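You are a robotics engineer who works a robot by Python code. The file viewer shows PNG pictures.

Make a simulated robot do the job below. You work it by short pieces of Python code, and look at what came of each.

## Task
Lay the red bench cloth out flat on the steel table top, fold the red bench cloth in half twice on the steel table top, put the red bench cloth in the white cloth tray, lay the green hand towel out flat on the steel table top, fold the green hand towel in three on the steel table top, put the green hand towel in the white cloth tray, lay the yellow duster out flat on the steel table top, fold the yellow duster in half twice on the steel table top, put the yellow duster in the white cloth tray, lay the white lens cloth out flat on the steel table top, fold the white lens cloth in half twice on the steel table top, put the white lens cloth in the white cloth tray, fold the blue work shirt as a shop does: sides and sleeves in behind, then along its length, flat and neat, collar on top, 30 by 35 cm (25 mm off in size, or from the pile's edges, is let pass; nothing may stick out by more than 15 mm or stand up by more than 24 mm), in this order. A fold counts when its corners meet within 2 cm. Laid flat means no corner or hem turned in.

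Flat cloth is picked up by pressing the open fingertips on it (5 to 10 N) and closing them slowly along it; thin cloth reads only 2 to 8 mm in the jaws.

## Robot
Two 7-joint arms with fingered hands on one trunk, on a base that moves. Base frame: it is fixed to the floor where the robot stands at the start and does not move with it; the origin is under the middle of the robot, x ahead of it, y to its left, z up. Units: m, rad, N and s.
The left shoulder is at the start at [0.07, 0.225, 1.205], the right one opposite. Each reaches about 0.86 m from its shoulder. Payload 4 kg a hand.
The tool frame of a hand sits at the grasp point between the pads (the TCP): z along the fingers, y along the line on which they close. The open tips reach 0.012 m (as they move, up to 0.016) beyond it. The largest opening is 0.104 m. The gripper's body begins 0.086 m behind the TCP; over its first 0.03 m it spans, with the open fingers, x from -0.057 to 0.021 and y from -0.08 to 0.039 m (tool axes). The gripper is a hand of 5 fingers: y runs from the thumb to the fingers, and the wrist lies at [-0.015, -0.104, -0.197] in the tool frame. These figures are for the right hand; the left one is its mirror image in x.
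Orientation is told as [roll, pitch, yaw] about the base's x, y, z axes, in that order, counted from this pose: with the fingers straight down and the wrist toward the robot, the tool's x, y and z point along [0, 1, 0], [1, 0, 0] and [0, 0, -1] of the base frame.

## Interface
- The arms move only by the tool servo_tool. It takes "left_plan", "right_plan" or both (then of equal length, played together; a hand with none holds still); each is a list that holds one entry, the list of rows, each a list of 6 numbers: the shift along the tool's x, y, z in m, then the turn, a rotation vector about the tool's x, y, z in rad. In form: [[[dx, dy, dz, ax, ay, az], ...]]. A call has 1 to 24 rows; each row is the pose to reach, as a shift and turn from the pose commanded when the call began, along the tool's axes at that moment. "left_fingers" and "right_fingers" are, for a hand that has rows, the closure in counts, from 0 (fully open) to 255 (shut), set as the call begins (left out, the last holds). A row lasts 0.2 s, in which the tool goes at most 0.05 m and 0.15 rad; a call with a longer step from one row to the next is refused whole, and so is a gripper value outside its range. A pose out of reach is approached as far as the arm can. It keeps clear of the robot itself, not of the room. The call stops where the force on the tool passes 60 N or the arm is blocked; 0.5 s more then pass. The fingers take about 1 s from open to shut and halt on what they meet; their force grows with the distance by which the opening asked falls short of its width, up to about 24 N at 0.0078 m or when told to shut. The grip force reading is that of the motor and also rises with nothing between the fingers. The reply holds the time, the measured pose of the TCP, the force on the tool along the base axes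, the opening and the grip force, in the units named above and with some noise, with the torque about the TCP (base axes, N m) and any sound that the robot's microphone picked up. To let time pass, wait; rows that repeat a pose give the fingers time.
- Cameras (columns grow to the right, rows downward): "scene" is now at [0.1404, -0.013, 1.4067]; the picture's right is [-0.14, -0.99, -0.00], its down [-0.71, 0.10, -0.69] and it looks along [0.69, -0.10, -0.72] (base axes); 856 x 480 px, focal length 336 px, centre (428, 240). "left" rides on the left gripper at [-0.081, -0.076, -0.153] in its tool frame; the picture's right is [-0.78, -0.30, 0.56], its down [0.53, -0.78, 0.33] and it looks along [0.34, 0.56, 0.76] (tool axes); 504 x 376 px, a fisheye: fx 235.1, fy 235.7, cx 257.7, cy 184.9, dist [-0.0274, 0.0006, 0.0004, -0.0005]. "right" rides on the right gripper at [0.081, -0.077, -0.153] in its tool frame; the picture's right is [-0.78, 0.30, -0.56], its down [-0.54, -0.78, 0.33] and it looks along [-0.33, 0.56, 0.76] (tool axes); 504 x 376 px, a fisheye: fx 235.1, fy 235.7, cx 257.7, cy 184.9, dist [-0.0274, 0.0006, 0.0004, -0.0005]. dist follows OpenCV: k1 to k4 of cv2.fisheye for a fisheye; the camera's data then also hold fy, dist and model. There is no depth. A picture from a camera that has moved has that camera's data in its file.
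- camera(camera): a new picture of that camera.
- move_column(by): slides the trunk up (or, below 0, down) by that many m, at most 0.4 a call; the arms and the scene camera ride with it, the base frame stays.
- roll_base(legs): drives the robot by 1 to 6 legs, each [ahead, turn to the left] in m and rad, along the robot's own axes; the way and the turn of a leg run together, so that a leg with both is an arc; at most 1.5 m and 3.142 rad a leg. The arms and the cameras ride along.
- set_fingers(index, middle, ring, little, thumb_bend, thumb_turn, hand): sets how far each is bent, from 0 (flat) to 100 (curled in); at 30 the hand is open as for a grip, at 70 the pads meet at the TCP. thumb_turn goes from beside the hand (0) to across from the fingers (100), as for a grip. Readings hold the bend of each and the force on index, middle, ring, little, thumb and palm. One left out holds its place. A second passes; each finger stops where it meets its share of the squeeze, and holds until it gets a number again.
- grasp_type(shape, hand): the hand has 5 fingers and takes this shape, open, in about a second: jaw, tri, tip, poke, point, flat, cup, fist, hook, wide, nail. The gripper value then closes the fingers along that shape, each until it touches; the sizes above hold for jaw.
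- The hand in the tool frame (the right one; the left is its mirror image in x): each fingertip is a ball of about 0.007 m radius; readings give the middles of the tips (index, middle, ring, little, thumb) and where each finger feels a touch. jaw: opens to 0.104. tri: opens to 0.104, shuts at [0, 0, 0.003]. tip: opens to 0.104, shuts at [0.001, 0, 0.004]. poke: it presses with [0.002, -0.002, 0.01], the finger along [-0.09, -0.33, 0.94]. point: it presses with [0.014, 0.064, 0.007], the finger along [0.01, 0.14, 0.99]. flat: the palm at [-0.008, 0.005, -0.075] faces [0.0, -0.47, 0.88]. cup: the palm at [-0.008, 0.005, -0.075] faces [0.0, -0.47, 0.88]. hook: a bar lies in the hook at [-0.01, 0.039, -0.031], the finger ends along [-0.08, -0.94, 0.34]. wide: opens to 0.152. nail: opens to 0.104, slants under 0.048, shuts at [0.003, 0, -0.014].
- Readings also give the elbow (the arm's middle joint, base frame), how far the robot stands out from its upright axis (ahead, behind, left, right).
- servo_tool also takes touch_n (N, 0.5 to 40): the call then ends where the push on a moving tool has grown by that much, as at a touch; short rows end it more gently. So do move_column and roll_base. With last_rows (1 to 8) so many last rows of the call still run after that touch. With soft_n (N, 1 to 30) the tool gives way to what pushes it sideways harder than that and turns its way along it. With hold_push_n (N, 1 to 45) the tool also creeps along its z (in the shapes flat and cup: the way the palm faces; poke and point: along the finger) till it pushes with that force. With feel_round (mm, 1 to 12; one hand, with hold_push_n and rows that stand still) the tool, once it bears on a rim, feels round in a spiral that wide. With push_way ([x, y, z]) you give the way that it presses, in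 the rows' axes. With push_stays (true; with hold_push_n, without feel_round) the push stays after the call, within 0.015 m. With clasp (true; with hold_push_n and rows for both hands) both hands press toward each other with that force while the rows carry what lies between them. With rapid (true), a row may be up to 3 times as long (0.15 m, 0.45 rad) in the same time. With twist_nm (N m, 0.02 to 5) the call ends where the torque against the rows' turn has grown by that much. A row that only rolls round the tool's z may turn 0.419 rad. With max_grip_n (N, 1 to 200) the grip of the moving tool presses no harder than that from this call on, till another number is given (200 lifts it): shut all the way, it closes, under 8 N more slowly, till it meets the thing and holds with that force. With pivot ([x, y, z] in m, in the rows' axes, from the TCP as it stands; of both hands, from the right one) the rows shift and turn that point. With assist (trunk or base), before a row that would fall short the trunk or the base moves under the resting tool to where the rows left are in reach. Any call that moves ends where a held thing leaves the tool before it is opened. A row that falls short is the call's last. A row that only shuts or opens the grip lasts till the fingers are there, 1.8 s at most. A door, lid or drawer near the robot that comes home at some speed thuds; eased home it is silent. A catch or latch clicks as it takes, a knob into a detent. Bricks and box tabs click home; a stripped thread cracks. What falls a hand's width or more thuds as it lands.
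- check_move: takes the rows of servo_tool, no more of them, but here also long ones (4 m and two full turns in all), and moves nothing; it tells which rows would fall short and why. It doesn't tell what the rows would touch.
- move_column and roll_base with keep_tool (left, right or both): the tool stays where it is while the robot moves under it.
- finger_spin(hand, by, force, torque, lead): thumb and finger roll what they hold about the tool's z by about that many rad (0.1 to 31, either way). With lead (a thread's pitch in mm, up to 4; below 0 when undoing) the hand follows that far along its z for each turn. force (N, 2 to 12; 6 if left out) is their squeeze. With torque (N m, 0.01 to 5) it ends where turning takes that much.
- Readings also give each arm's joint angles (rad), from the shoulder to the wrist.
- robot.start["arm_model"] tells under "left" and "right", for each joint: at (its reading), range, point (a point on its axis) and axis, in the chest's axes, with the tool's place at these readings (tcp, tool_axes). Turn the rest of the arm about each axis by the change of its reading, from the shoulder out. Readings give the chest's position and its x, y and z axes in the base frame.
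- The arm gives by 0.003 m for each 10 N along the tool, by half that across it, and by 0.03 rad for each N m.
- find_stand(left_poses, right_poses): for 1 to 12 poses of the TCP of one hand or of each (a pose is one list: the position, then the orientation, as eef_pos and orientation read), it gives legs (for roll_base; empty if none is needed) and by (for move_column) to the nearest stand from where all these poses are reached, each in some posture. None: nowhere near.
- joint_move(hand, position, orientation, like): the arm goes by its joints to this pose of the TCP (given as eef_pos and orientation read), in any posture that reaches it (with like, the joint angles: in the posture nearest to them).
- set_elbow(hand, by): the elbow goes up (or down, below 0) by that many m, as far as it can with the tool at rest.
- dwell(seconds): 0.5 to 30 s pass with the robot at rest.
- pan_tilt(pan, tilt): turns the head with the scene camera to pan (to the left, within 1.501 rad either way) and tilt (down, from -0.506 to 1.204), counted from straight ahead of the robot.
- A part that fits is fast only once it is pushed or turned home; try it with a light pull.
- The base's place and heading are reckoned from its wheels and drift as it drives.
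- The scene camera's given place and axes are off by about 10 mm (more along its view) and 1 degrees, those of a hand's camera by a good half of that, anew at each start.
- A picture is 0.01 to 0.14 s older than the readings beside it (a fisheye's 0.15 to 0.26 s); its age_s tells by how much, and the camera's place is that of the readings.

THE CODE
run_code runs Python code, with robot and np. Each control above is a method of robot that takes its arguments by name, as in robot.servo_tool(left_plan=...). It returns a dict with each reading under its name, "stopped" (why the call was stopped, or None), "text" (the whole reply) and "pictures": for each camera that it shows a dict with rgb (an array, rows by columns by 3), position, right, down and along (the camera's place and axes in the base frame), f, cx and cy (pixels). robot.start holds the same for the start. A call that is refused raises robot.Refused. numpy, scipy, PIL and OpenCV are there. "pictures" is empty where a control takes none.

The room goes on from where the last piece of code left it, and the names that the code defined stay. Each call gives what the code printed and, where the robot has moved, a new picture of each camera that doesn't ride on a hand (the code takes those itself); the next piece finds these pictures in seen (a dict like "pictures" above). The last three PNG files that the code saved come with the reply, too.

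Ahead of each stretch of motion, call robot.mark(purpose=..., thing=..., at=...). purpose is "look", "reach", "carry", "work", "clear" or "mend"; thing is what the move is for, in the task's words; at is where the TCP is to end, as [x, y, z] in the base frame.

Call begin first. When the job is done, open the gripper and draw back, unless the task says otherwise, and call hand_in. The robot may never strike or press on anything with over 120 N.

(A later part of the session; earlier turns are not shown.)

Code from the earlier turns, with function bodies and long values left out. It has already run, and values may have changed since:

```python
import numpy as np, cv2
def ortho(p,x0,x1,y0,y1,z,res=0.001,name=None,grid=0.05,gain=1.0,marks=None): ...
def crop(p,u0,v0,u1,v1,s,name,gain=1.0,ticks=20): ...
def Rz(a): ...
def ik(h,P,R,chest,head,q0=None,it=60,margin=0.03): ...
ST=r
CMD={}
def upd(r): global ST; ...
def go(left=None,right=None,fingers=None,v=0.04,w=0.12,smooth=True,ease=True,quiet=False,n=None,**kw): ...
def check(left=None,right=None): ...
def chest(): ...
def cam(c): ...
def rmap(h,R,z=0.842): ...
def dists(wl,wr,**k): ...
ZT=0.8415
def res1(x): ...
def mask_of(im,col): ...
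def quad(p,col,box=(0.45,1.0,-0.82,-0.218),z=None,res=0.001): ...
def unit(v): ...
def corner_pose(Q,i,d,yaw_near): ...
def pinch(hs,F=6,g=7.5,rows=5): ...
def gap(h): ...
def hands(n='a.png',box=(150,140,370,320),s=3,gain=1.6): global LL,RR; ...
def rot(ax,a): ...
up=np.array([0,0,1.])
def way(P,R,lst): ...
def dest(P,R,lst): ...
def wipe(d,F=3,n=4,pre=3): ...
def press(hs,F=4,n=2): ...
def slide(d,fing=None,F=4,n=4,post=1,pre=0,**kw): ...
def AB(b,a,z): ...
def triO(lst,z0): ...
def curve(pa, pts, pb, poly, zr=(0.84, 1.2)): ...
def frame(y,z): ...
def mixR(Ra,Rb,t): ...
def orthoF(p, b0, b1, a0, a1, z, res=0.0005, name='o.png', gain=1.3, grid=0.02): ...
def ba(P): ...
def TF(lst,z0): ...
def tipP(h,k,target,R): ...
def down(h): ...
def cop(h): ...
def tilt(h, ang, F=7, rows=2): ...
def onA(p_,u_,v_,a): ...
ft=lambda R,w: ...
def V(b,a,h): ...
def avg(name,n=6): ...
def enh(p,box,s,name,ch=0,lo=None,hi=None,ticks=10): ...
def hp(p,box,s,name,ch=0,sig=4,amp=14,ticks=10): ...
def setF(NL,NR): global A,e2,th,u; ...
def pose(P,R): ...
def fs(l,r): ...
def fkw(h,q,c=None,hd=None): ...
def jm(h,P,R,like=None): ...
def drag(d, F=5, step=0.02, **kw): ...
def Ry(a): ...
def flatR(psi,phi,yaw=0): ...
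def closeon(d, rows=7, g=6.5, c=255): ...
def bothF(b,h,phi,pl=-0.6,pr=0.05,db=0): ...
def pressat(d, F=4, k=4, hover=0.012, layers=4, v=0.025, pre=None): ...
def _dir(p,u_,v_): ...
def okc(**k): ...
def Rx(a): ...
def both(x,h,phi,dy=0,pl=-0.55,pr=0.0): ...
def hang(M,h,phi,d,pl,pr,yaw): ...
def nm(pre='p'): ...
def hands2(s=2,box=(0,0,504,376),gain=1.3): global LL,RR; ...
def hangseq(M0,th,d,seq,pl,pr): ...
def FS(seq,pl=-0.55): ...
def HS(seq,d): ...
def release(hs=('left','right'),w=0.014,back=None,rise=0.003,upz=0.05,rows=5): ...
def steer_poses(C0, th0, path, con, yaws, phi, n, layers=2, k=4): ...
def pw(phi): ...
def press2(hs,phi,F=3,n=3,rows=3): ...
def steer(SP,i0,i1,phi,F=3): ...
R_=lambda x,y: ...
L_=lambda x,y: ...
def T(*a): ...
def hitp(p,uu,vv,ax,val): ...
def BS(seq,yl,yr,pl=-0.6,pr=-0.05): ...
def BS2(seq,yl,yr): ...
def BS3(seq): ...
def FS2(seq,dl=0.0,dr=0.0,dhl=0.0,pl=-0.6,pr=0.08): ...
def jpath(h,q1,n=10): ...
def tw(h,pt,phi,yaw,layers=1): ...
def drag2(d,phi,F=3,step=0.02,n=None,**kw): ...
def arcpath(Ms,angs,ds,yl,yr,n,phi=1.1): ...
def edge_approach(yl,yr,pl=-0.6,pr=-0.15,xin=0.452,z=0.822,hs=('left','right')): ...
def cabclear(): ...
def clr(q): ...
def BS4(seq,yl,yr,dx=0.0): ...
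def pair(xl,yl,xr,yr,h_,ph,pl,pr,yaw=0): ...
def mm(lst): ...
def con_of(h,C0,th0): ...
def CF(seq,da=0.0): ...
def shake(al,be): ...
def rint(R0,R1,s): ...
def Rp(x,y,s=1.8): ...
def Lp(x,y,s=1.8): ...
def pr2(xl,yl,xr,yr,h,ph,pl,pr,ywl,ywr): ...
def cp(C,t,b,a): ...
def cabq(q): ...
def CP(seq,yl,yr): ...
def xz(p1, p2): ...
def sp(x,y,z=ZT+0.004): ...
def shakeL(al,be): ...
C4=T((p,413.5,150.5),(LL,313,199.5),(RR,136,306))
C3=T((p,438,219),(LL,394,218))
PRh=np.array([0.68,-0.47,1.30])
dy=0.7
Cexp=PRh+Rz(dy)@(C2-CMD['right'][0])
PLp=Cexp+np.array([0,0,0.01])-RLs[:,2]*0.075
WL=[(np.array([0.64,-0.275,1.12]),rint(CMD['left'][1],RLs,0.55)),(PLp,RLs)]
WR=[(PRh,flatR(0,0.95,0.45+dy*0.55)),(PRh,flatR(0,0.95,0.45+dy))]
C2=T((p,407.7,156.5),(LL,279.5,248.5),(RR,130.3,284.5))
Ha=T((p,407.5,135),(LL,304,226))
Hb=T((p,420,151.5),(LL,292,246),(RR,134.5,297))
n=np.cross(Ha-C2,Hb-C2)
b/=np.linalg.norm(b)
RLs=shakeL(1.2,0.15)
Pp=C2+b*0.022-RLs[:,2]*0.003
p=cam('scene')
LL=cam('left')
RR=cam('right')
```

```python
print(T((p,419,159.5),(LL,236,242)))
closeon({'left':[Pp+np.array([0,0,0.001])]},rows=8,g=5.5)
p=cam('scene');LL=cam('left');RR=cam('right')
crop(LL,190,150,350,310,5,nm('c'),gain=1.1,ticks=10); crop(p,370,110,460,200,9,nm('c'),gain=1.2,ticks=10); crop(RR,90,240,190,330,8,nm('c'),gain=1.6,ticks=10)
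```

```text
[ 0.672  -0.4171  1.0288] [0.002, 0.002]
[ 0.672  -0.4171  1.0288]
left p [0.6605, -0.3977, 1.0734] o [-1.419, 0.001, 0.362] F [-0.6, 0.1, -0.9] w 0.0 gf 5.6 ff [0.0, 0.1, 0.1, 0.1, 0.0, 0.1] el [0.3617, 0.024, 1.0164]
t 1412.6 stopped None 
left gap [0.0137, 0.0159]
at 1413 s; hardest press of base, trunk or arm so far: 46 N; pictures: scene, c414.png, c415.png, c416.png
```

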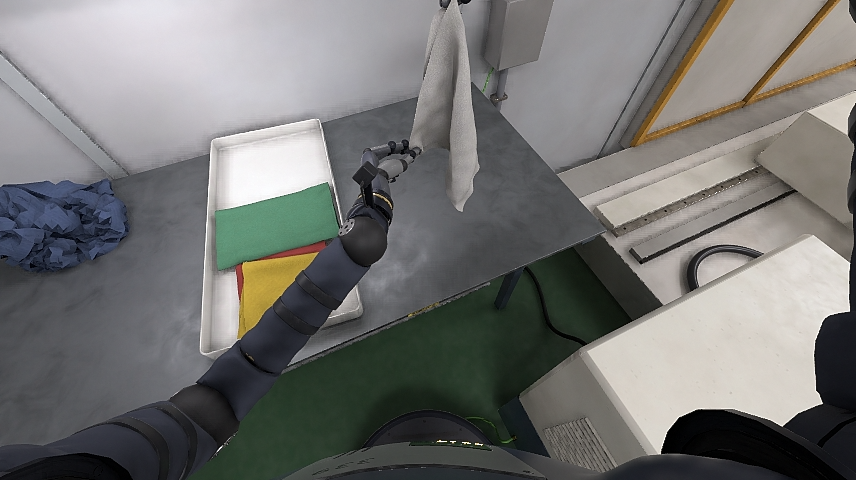

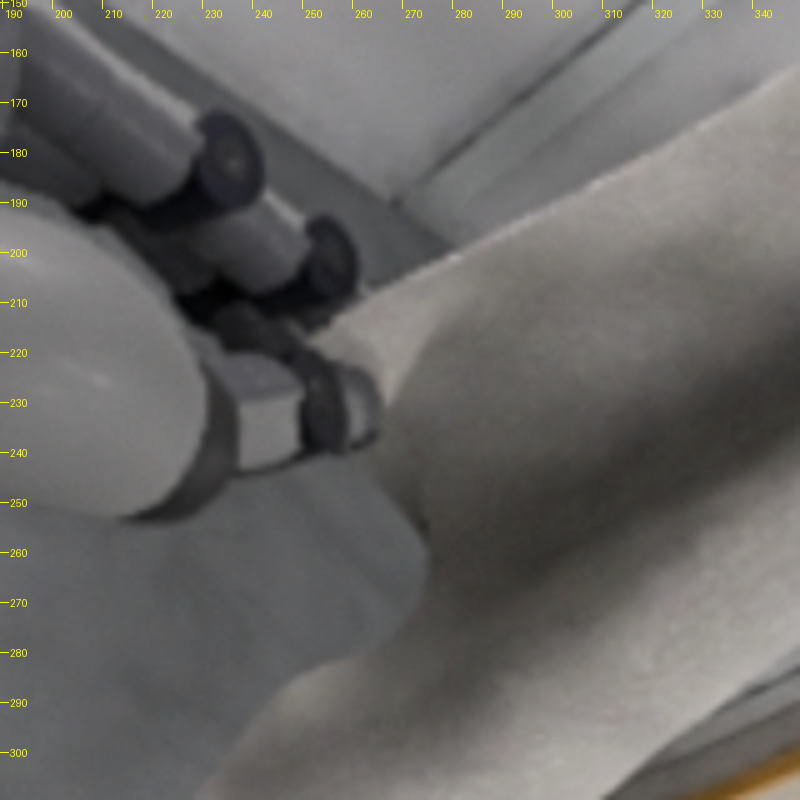

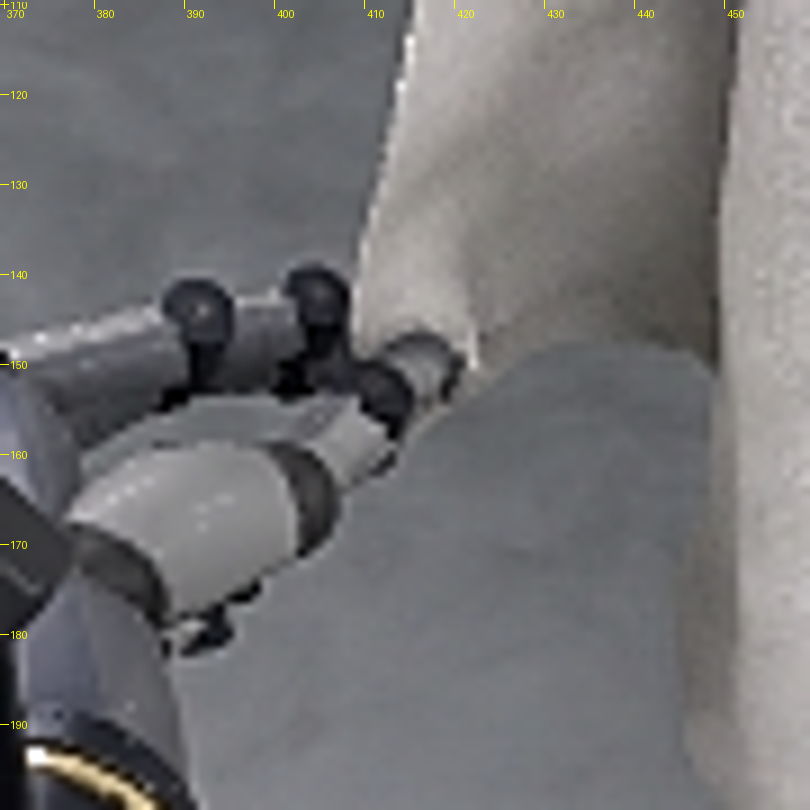

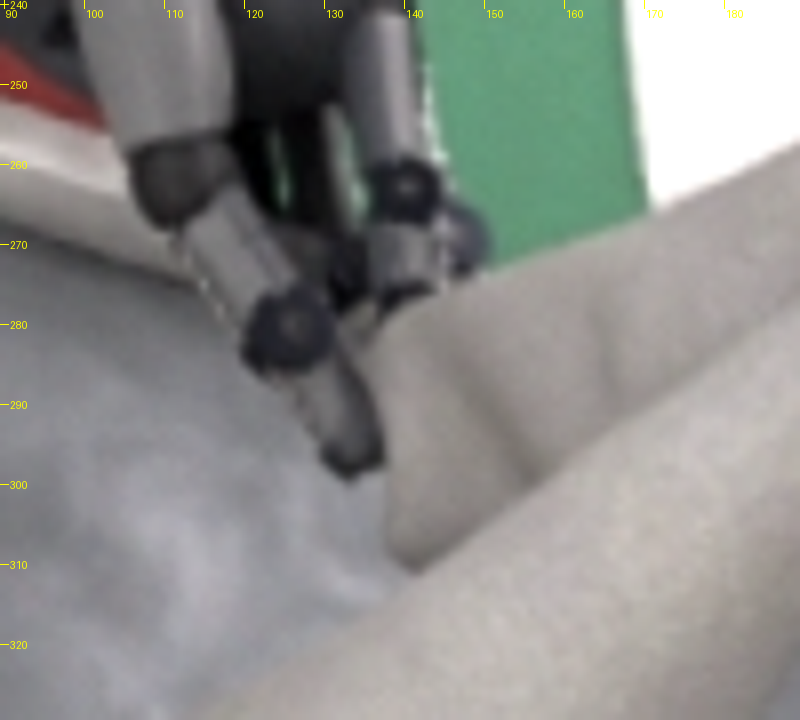

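```python
robot.mark(purpose='work',thing='white lens cloth',at=[0.78,-0.285,1.18])
PL,RL=CMD['left'];PR,RR_=CMD['right']
d0=np.linalg.norm(PL-PR); print(d0)
RL1=flatR(-0.4,0.95); RR1=flatR(0.15,0.95)
M0=(PL+PR)/2; M1=np.array([0.78,-0.405,1.18]); v0=(PL-PR)/d0; v1=np.array([0,1.,0])
WL=[];WR=[]
for s in (0.25,0.5,0.75,1.0):
    v=v0*(1-s)+v1*s; v/=np.linalg.norm(v); M=M0+(M1-M0)*s+up*0.03*np.sin(np.pi*s); d=0.236
    WL.append((M+v*d/2,rint(RL,RL1,s))); WR.append((M-v*d/2,rint(RR_,RR1,s)))
if okc(left=WL,right=WR):
    go(left=WL,right=WR,v=0.03,w=0.1); print(gap('left'),gap('right'))
    hands2(s=1.8,gain=1.3)
else: check(left=WL,right=WR)
```

```text
0.23905252560891296
left p [0.78, -0.2862, 1.1809] o [-0.393, -0.621, -0.003] F [0.9, 0.1, 0.2] w 0.0 gf 4.9 ff [0.0, 0.1, 0.0, 0.0, 0.0, 0.1] el [0.5215, 0.0916, 1.1689]
right p [0.7793, -0.5231, 1.1804] o [0.148, -0.617, -0.002] F [0.8, 0.1, 0.1] w 0.0003 gf 5.1 ff [0.0, 0.0, 0.0, 0.0, 0.0, 0.1] el [0.2944, -0.6606, 1.3544]
t 1415.9 stopped None 
[0.0137, 0.0159] [0.0151, 0.014]
at 1417 s; hardest press of base, trunk or arm so far: 46 N; pictures: scene, h417.png
```

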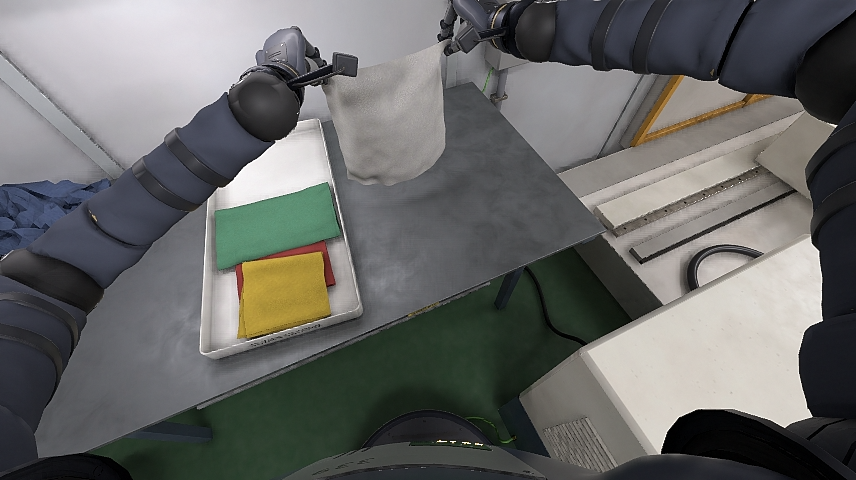

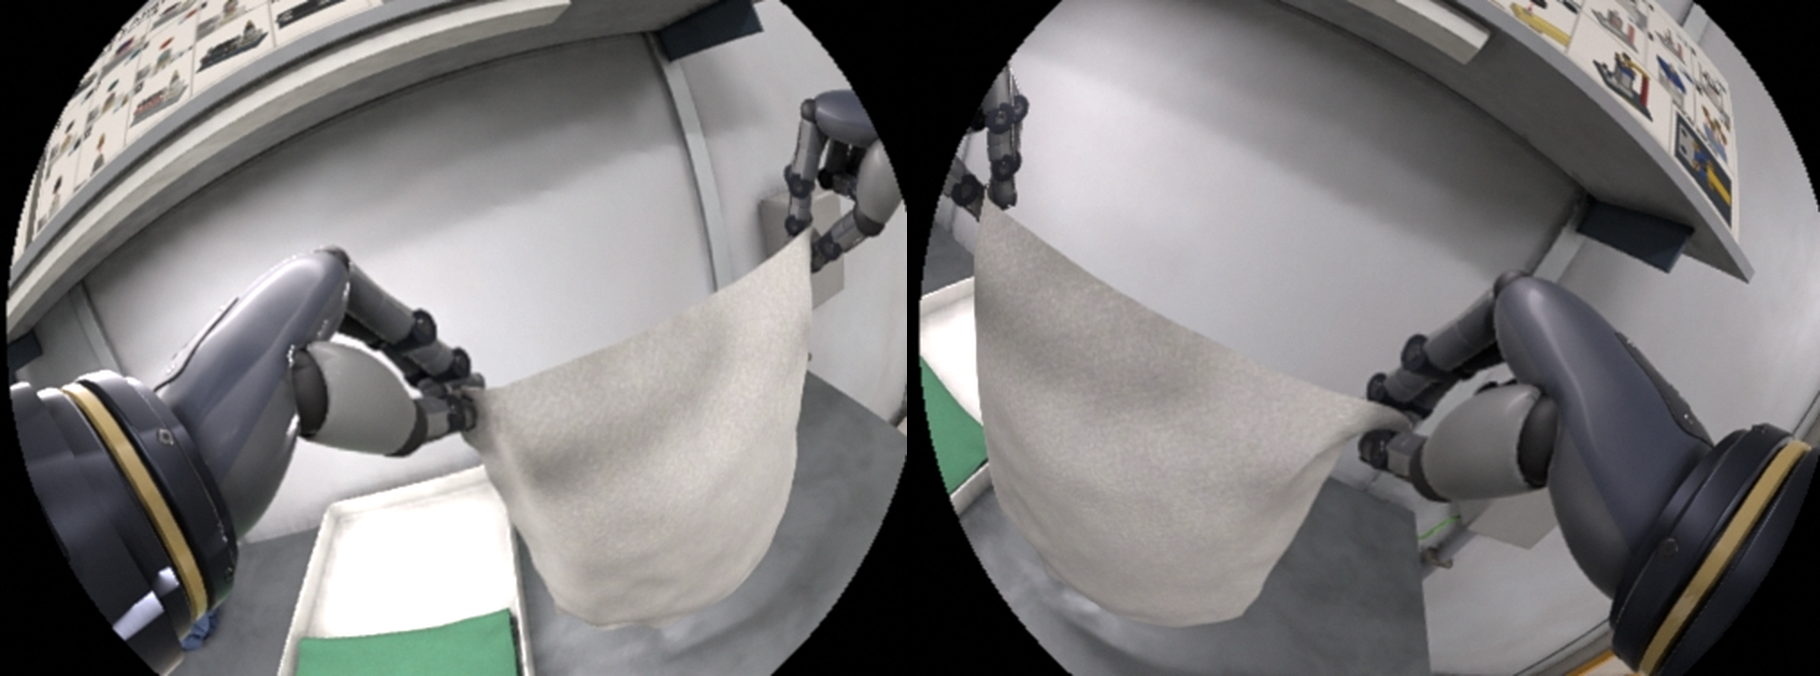

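```python
yl,yr=-0.288,-0.528
seq=[(0.80,0.305,0.95,-0.4,0.15),(0.785,0.25,0.95,-0.4,0.15),(0.73,0.175,0.95,-0.4,0.12),(0.655,0.10,0.95,-0.4,0.08),(0.575,0.05,0.95,-0.4,0.0),(0.50,0.032,0.95,-0.4,-0.05)]
WL,WR=CP(seq,yl,yr)
q=np.array(ST['right_joint angles'])
for P,R in WR:
    q=ik('right',P,R,*chest(),q0=q)[0]; print(cabq(q))
robot.mark(purpose='carry',thing='white lens cloth',at=[0.50,yl,ZT+0.032])
if okc(left=WL,right=WR):
    go(left=WL[:5],right=WR[:5],v=0.03); print(gap('left'),gap('right'),cabclear())
    hands2(s=1.8,gain=1.2)
else: check(left=WL,right=WR)
```

```text
(0.448, array([ 0.313, -0.647,  1.325]), array([ 0.603, -0.572,  1.243]))
(0.391, array([ 0.3  , -0.653,  1.271]), array([ 0.588, -0.572,  1.188]))
(0.306, array([ 0.251, -0.666,  1.201]), array([ 0.532, -0.566,  1.114]))
(0.218, array([ 0.182, -0.665,  1.139]), array([ 0.456, -0.559,  1.04 ]))
(0.152, array([ 0.113, -0.659,  1.11 ]), array([ 0.375, -0.543,  0.991]))
(0.109, array([ 0.056, -0.663,  1.114]), array([ 0.3  , -0.533,  0.974]))
left p [0.574, -0.2869, 0.8918] o [-0.396, -0.624, 0.0] F [0.5, 0.9, -0.8] w 0.0 gf 5.2 ff [0.0, 0.1, 0.1, 0.0, 0.1, 0.0] el [0.3701, 0.1071, 1.0358]
right p [0.5728, -0.528, 0.8921] o [-0.007, -0.62, 0.003] F [-0.1, 0.2, -0.3] w 0.0003 gf 6.0 ff [0.0, 0.1, 0.0, 0.0, 0.0, 0.0] el [0.1114, -0.6622, 1.1129]
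t 1421.4 stopped None 
[0.0137, 0.0159] [0.0151, 0.014] 0.153
at 1422 s; hardest press of base, trunk or arm so far: 46 N; pictures: scene, h418.png
```

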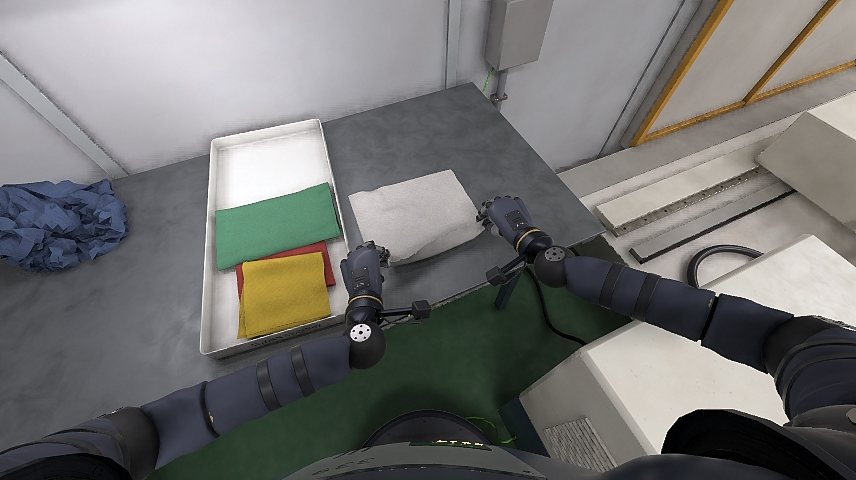

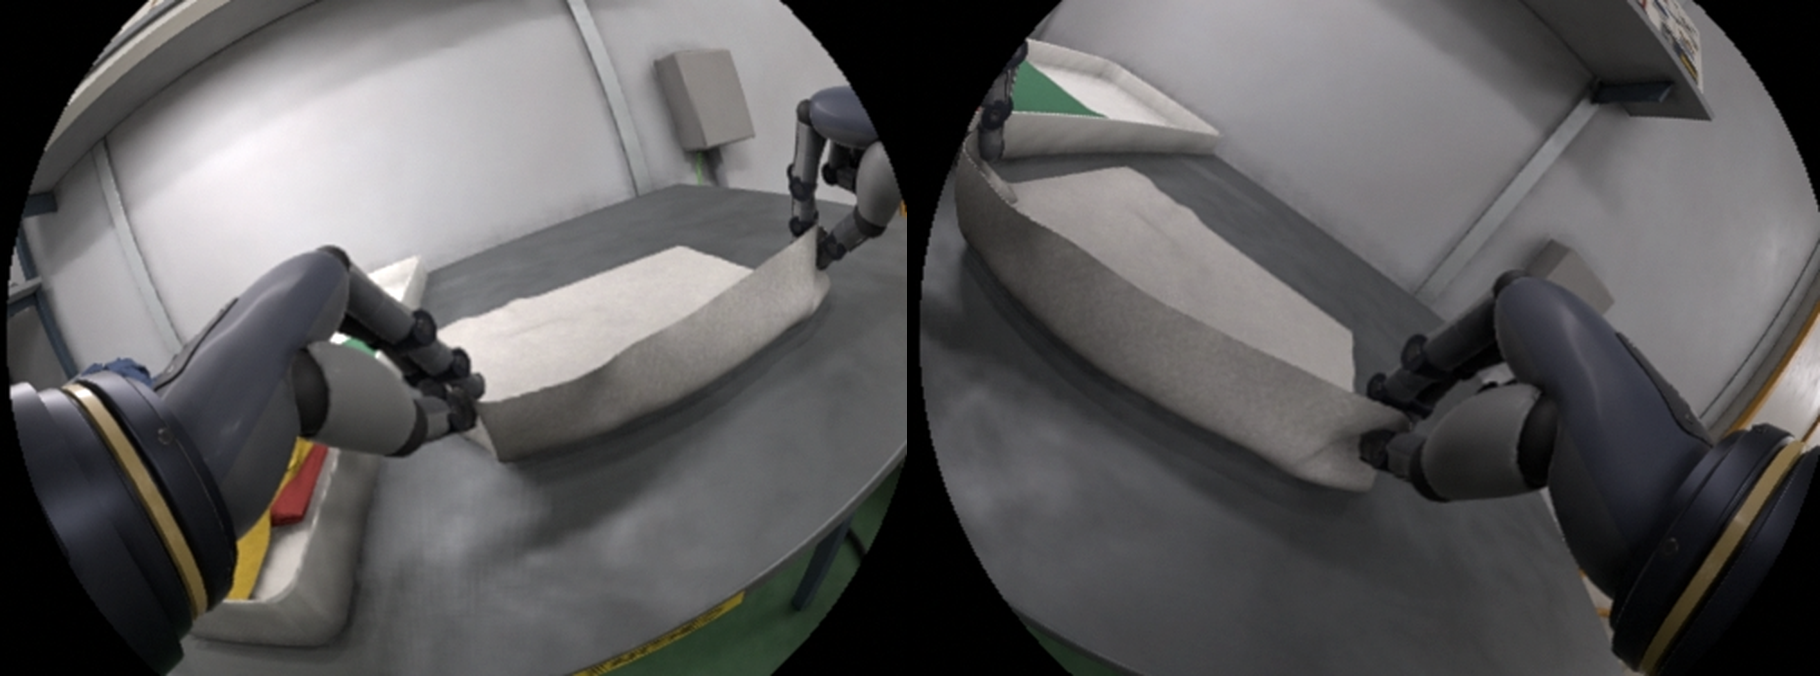

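```python
WL,WR=CP([(0.53,0.04,0.93,-0.4,-0.03),(0.492,0.03,0.9,-0.4,-0.1)],yl,yr)
go(left=WL,right=WR,v=0.025); print(gap('left'),gap('right'),cabclear())
hands2(s=1.8,gain=1.2)
p=avg('scene',2); ortho(p,0.40,0.85,-0.62,-0.18,ZT,res=0.0005,name=nm('o'),grid=0.05,gain=1.0)
```

```text
left p [0.4925, -0.2857, 0.8725] o [-0.392, -0.669, -0.004] F [0.1, -0.5, 0.1] w 0.0 gf 5.7 ff [0.1, 0.0, 0.0, 0.1, 0.0, 0.0] el [0.3252, 0.1061, 1.0183]
right p [0.49, -0.5288, 0.8716] o [-0.103, -0.675, 0.004] F [-0.6, 0.6, -0.2] w 0.0003 gf 5.2 ff [0.0, 0.0, 0.0, 0.0, 0.1, 0.0] el [0.0487, -0.6598, 1.1123]
t 1423.3 stopped None 
[0.0127, 0.0159] [0.0151, 0.014] 0.092
at 1424 s; hardest press of base, trunk or arm so far: 46 N; pictures: scene, h419.png, o420.png
```

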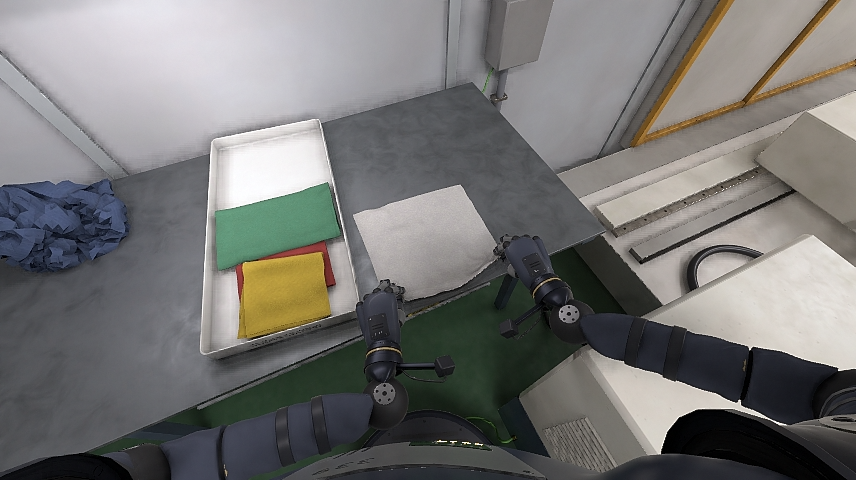

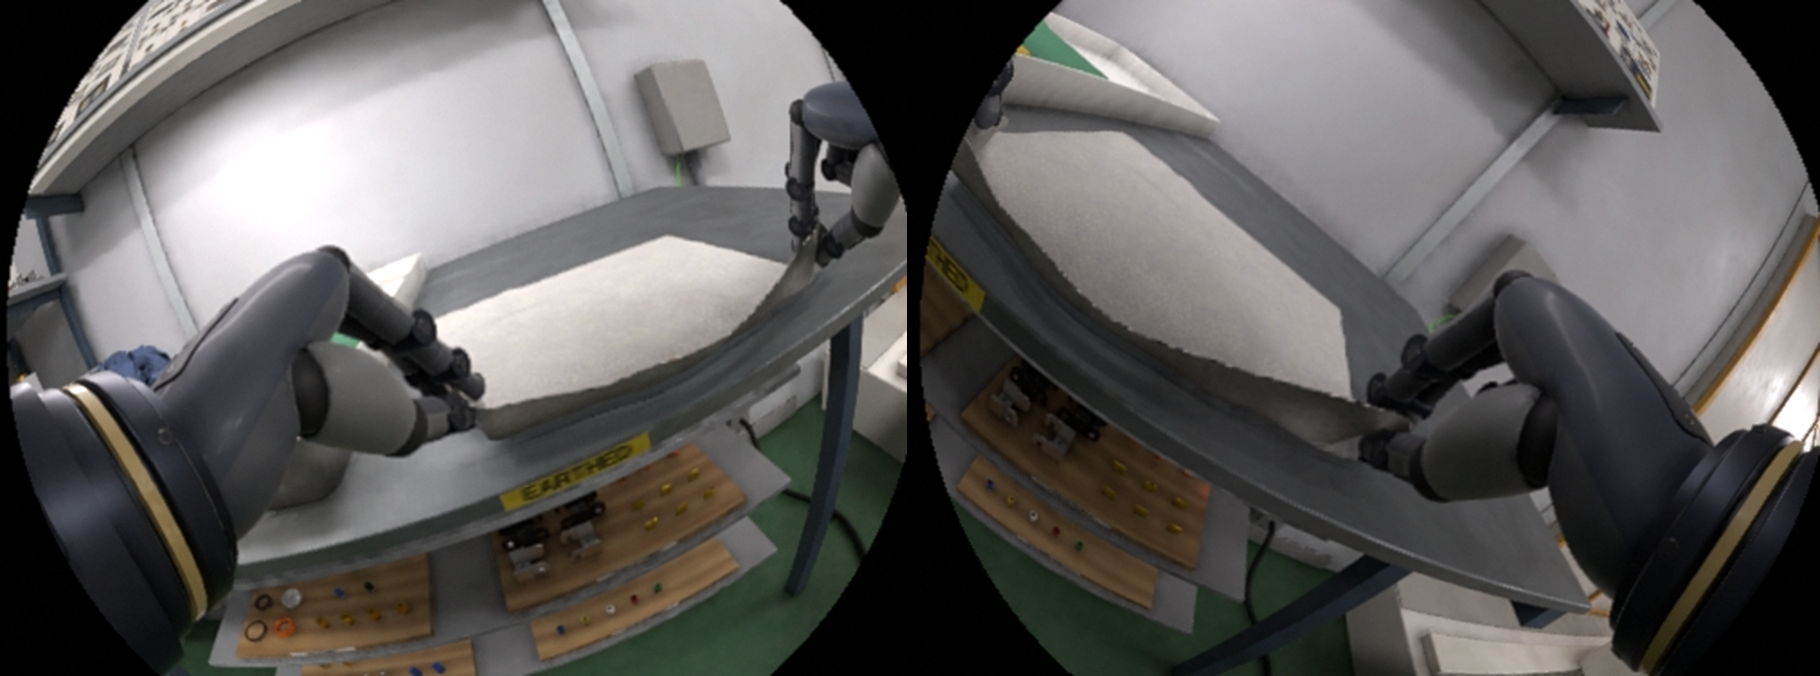

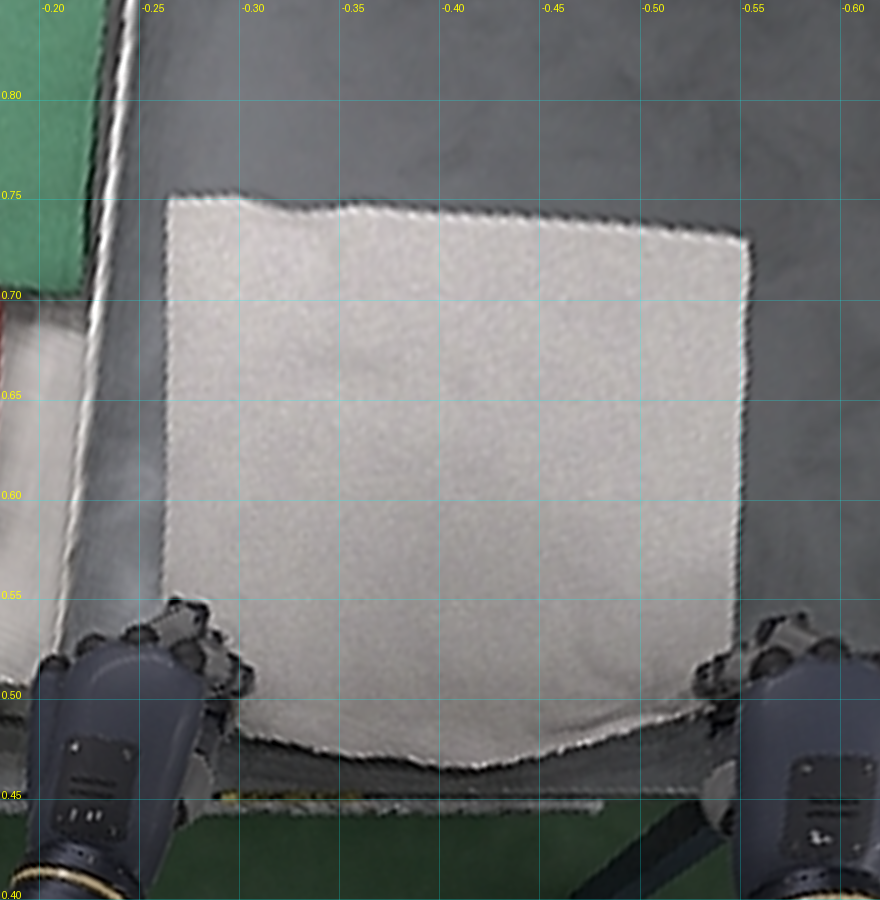

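```python
robot.mark(purpose='clear',thing='white lens cloth',at=[0.44,yl,ZT+0.07])
release(w=0.026,rise=0.004)
WL,WR=CP([(0.465,0.036,0.95,-0.38,-0.12),(0.44,0.05,1.02,-0.3,-0.1),(0.45,0.085,1.1,-0.15,-0.05)],yl,yr)
go(left=WL,right=WR,v=0.02); print(cabclear())
upd(robot.dwell(seconds=1.0))
hands2(s=1.8,gain=1.2)
p=avg('scene',3); ortho(p,0.40,0.85,-0.62,-0.18,ZT,res=0.0005,name=nm('o'),grid=0.05,gain=1.0)
```

```text
[[0.0419, 0.0424], [0.0421, 0.0424]]
left p [0.4494, -0.2882, 0.9276] o [-0.154, -0.474, 0.001] F [0.2, -1.2, 0.0] w 0.0274 gf 0.1 ff [0.0, 0.0, 0.0, 0.1, 0.0, 0.0] el [0.2938, 0.0595, 1.0014]
right p [0.4514, -0.5277, 0.9279] o [-0.052, -0.474, -0.004] F [0.4, 0.2, 0.0] w 0.027 gf 0.0 ff [0.1, 0.0, 0.0, 0.0, 0.0, 0.0] el [0.0373, -0.7013, 1.1763]
t 1427.3 stopped None 
0.169
at 1428 s; hardest press of base, trunk or arm so far: 46 N; pictures: scene, h421.png, o422.png
```

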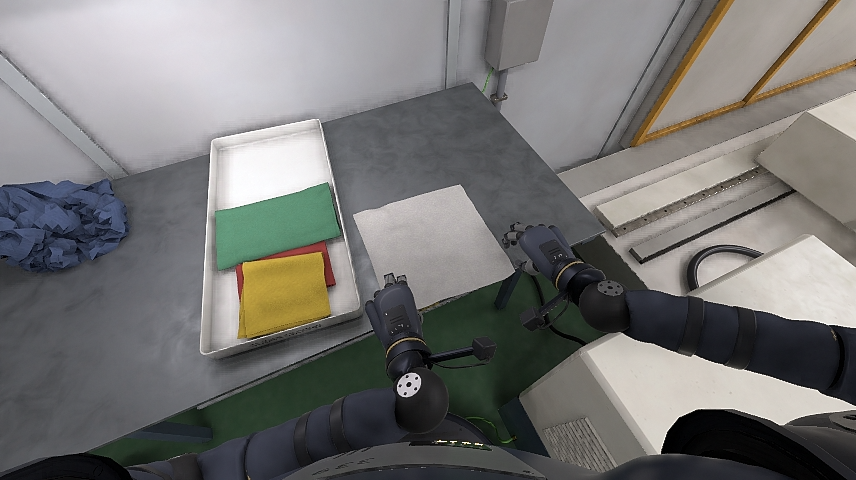

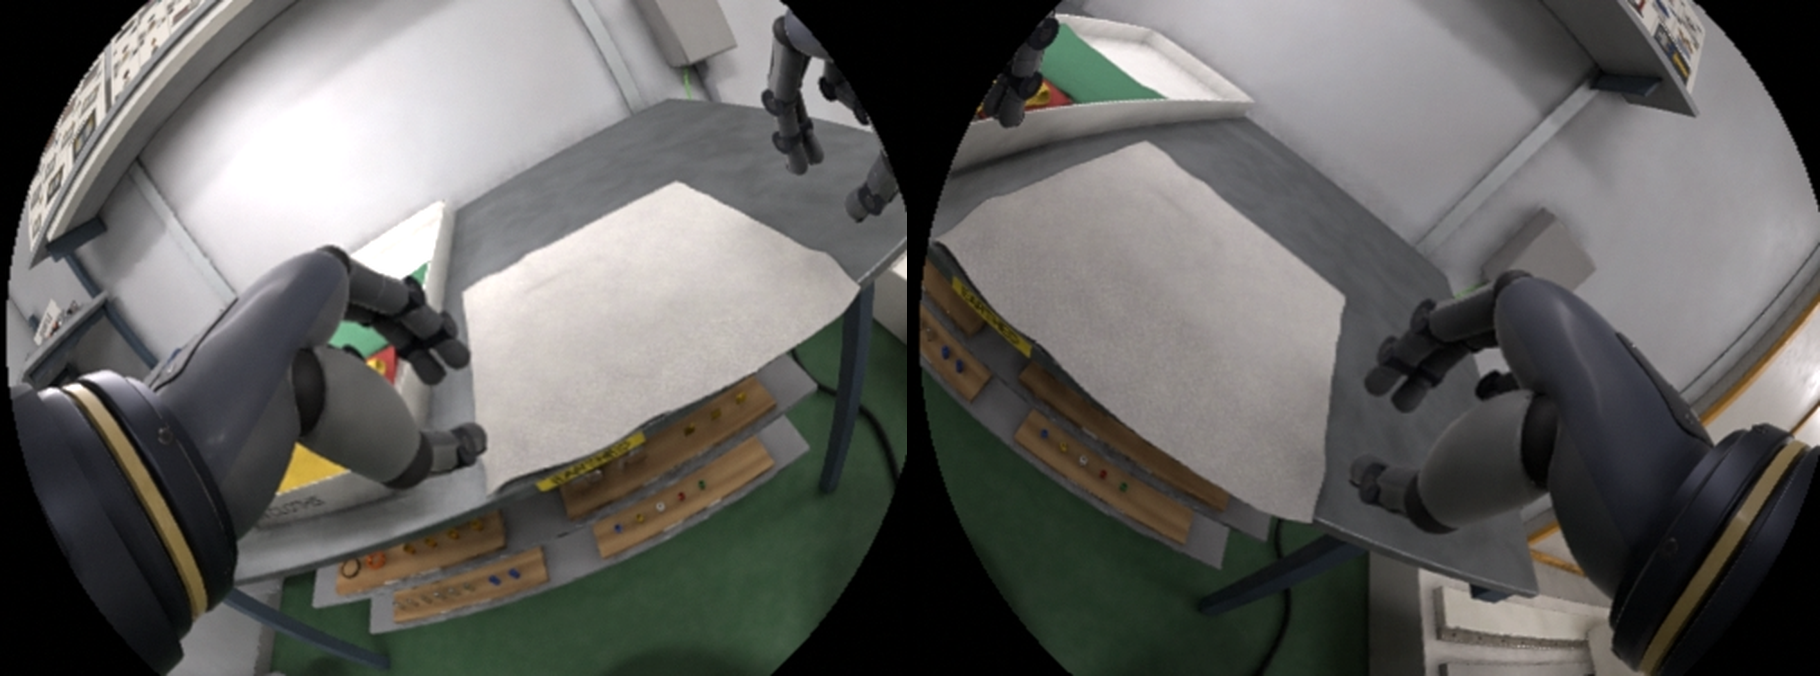

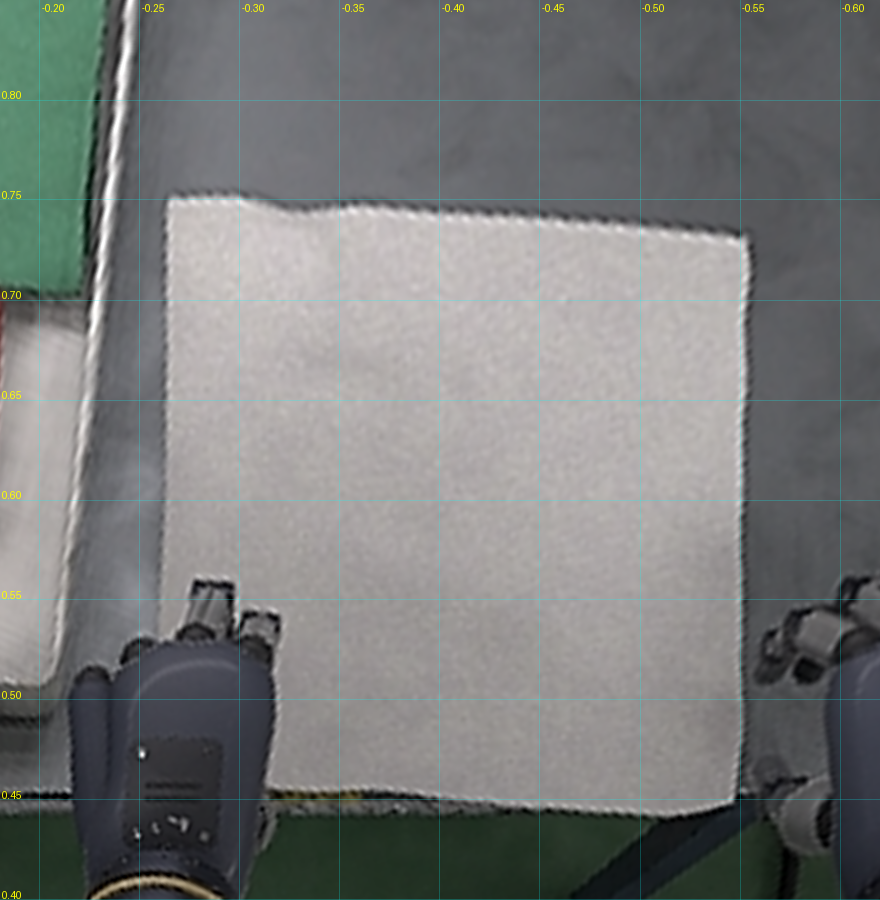

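```python
robot.mark(purpose='work',thing='white lens cloth',at=[0.66,-0.32,ZT+0.02])
aL=tw('left',(0.66,-0.32),1.15,-0.45); aR=tw('right',(0.65,-0.49),1.15,0.35)
WL=[(np.array([0.56,-0.30,0.92]),flatR(-0.05,1.13,-0.25)),(aL[0]+up*0.025,aL[1]),(aL[0]+up*0.003,aL[1])]
WR=[(np.array([0.56,-0.51,0.92]),flatR(0,1.13,0.2)),(aR[0]+up*0.025,aR[1]),(aR[0]+up*0.003,aR[1])]
if okc(left=WL,right=WR):
    go(left=WL,right=WR,quiet=True)
    press2(('left','right'),1.15)
    drag2({'left':(np.array([0.008,-0.002]),0),'right':(np.array([0.02,-0.002]),0)},1.15)
    p=avg('scene',3); ortho(p,0.40,0.85,-0.62,-0.18,ZT,res=0.0005,name=nm('o'),grid=0.05,gain=1.0)
    hands2(s=1.8,gain=1.2)
else: check(left=WL,right=WR)
```

```text
press [([0.6753, -0.3319, 0.862], [0.5, 0.2, -0.3], [0.0, 0.0, 0.0, 0.1, 0.1, 0.0]), ([0.6688, -0.4827, 0.8602], [-0.3, -1.1, 2.8], [0.0, 0.0, 0.0, 0.0, 0.3, 0.0])]
press [([0.6747, -0.3305, 0.8605], [-1.4, 0.8, 2.9], [0.0, 0.0, 0.0, 0.0, 2.6, 0.0]), ([0.6686, -0.4822, 0.8602], [-0.5, 0.0, 3.3], [0.1, 0.0, 0.1, 0.0, 0.8, 0.0])]
left p [0.6837, -0.3326, 0.861] o [-0.003, -0.424, -0.449] F [-1.4, 1.3, 3.9] w 0.0269 gf 0.0 ff [0.1, 0.1, 0.1, 0.1, 4.2, 0.0] el [0.4293, 0.0452, 1.0555]
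right p [0.687, -0.484, 0.8614] o [-0.002, -0.418, 0.346] F [-0.3, -0.4, 3.1] w 0.0265 gf 0.1 ff [0.0, 0.0, 0.0, 0.0, 0.3, 0.0] el [0.2689, -0.6247, 1.1572]
t 1433.6 stopped None
at 1434 s; hardest press of base, trunk or arm so far: 46 N; pictures: scene, o423.png, h424.png
```

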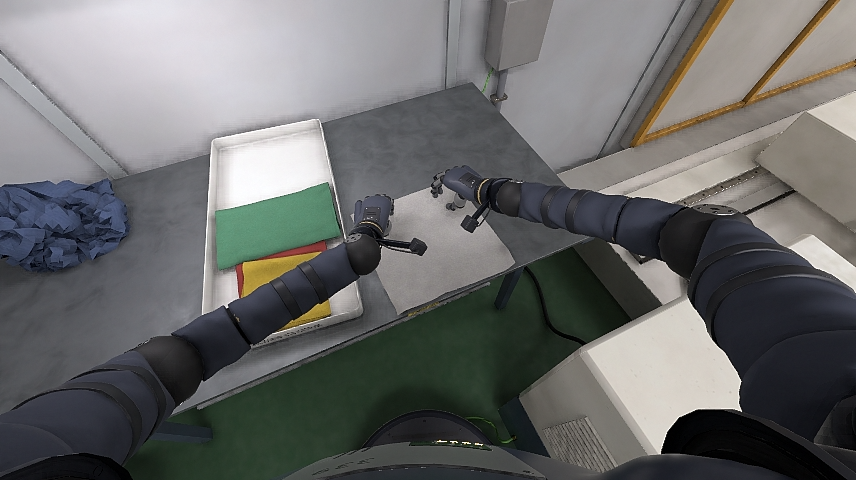

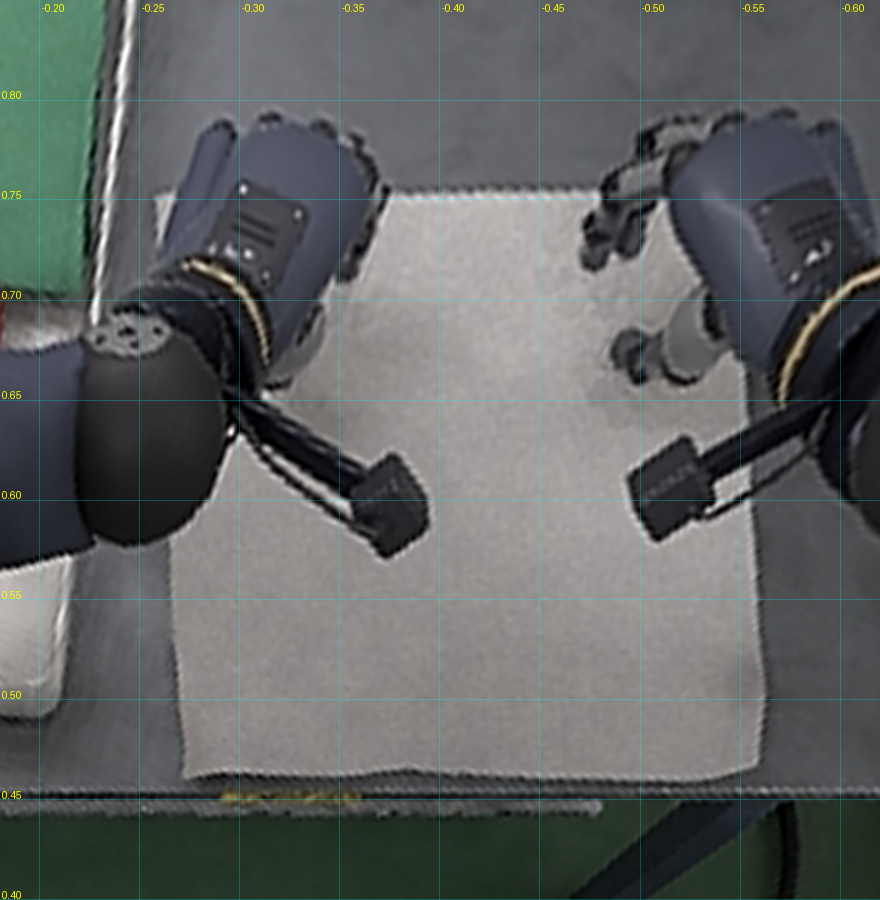

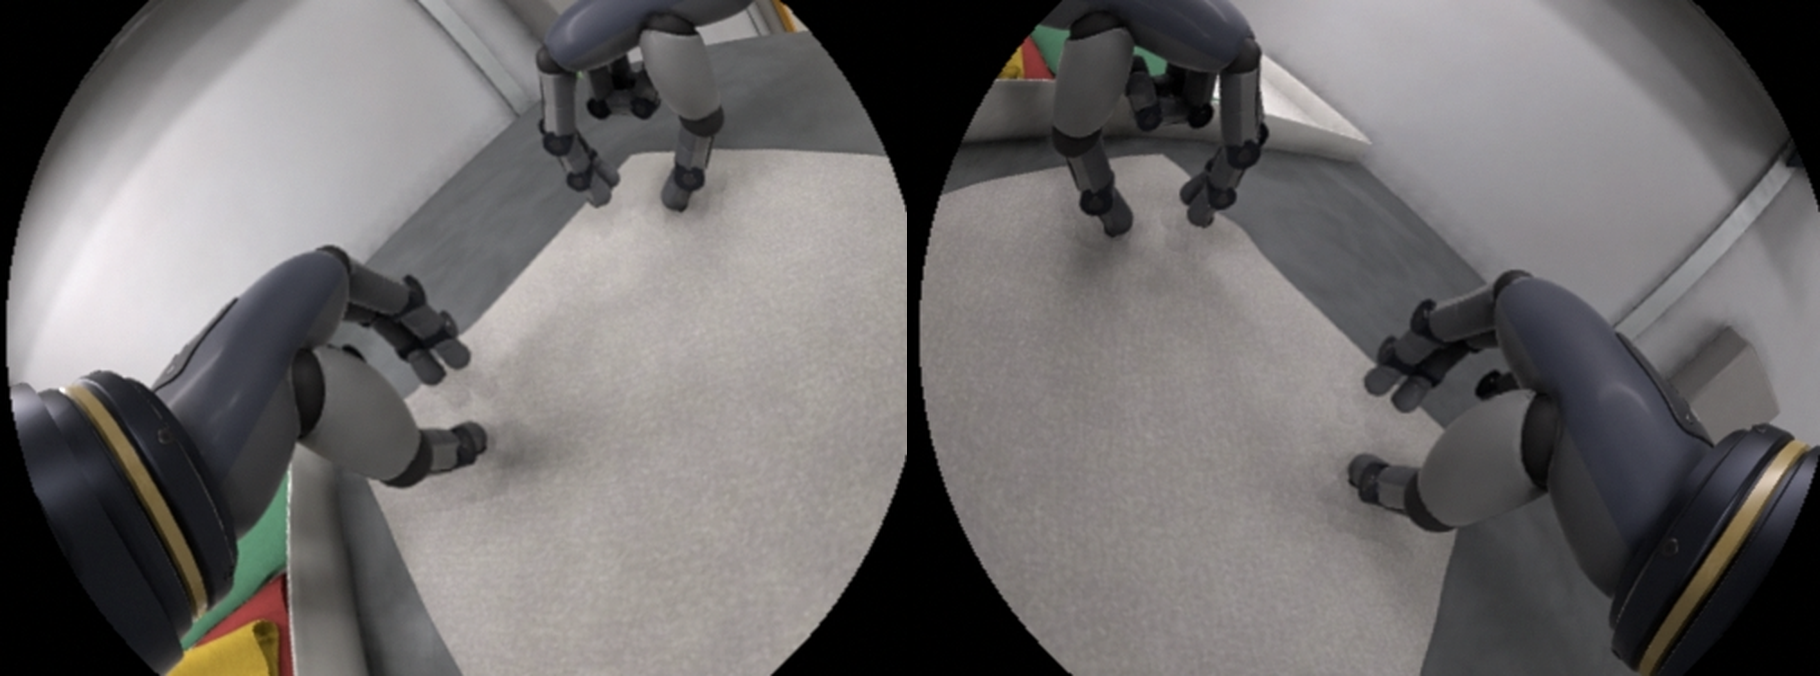

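```python
PL,RL=CMD['left'];PR,RR_=CMD['right']
aL=tw('left',(0.535,-0.325),1.15,-0.3); aR=tw('right',(0.535,-0.495),1.15,0.0)
robot.mark(purpose='clear',thing='white lens cloth',at=[float(x) for x in aL[0]+up*0.06])
go(left=[(PL+up*0.04,RL),(aL[0]+up*0.06,aL[1])],right=[(PR+up*0.04,RR_),(aR[0]+up*0.06,aR[1])],quiet=True)
upd(robot.dwell(seconds=1.5))
p=avg('scene',2); ortho(p,0.40,0.85,-0.62,-0.18,ZT,res=0.0006,name=nm('o'),grid=0.05,gain=1.0)
robot.mark(purpose='work',thing='white lens cloth',at=[float(x) for x in aL[0]-np.array([0.042,0,0])])
go(left=[(aL[0]+up*0.002,aL[1])],right=[(aR[0]+up*0.002,aR[1])],quiet=True,v=0.025)
press2(('left','right'),1.15)
drag2({'left':(np.array([-0.041,0.008]),0),'right':(np.array([-0.041,0.008]),0)},1.15,n=4)
print(cabclear())
p=avg('scene',3); ortho(p,0.38,0.80,-0.62,-0.18,ZT,res=0.0005,name=nm('o'),grid=0.05,gain=1.0)
hands2(s=1.8,gain=1.2)
```

```text
press [([0.5513, -0.3305, 0.8597], [1.1, -0.2, 2.5], [0.0, 0.0, 0.1, 0.0, 1.5, 0.1]), ([0.5525, -0.4943, 0.8598], [-1.1, 0.0, 2.9], [0.0, 0.0, 0.0, 0.0, 0.4, 0.0])]
left p [0.511, -0.3238, 0.8594] o [0.001, -0.419, -0.299] F [-0.2, -0.1, 4.7] w 0.0274 gf 0.0 ff [0.0, 0.0, 0.0, 0.1, 4.8, 0.0] el [0.3421, 0.0543, 1.0116]
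right p [0.5127, -0.4852, 0.8608] o [0.003, -0.423, 0.003] F [0.8, 0.6, 4.7] w 0.0257 gf 0.0 ff [0.0, 0.0, 0.0, 0.1, 0.7, 0.0] el [0.1006, -0.6632, 1.1207]
t 1440.6 stopped None 
0.146
at 1441 s; hardest press of base, trunk or arm so far: 46 N; pictures: scene, o425.png, o426.png, h427.png
```

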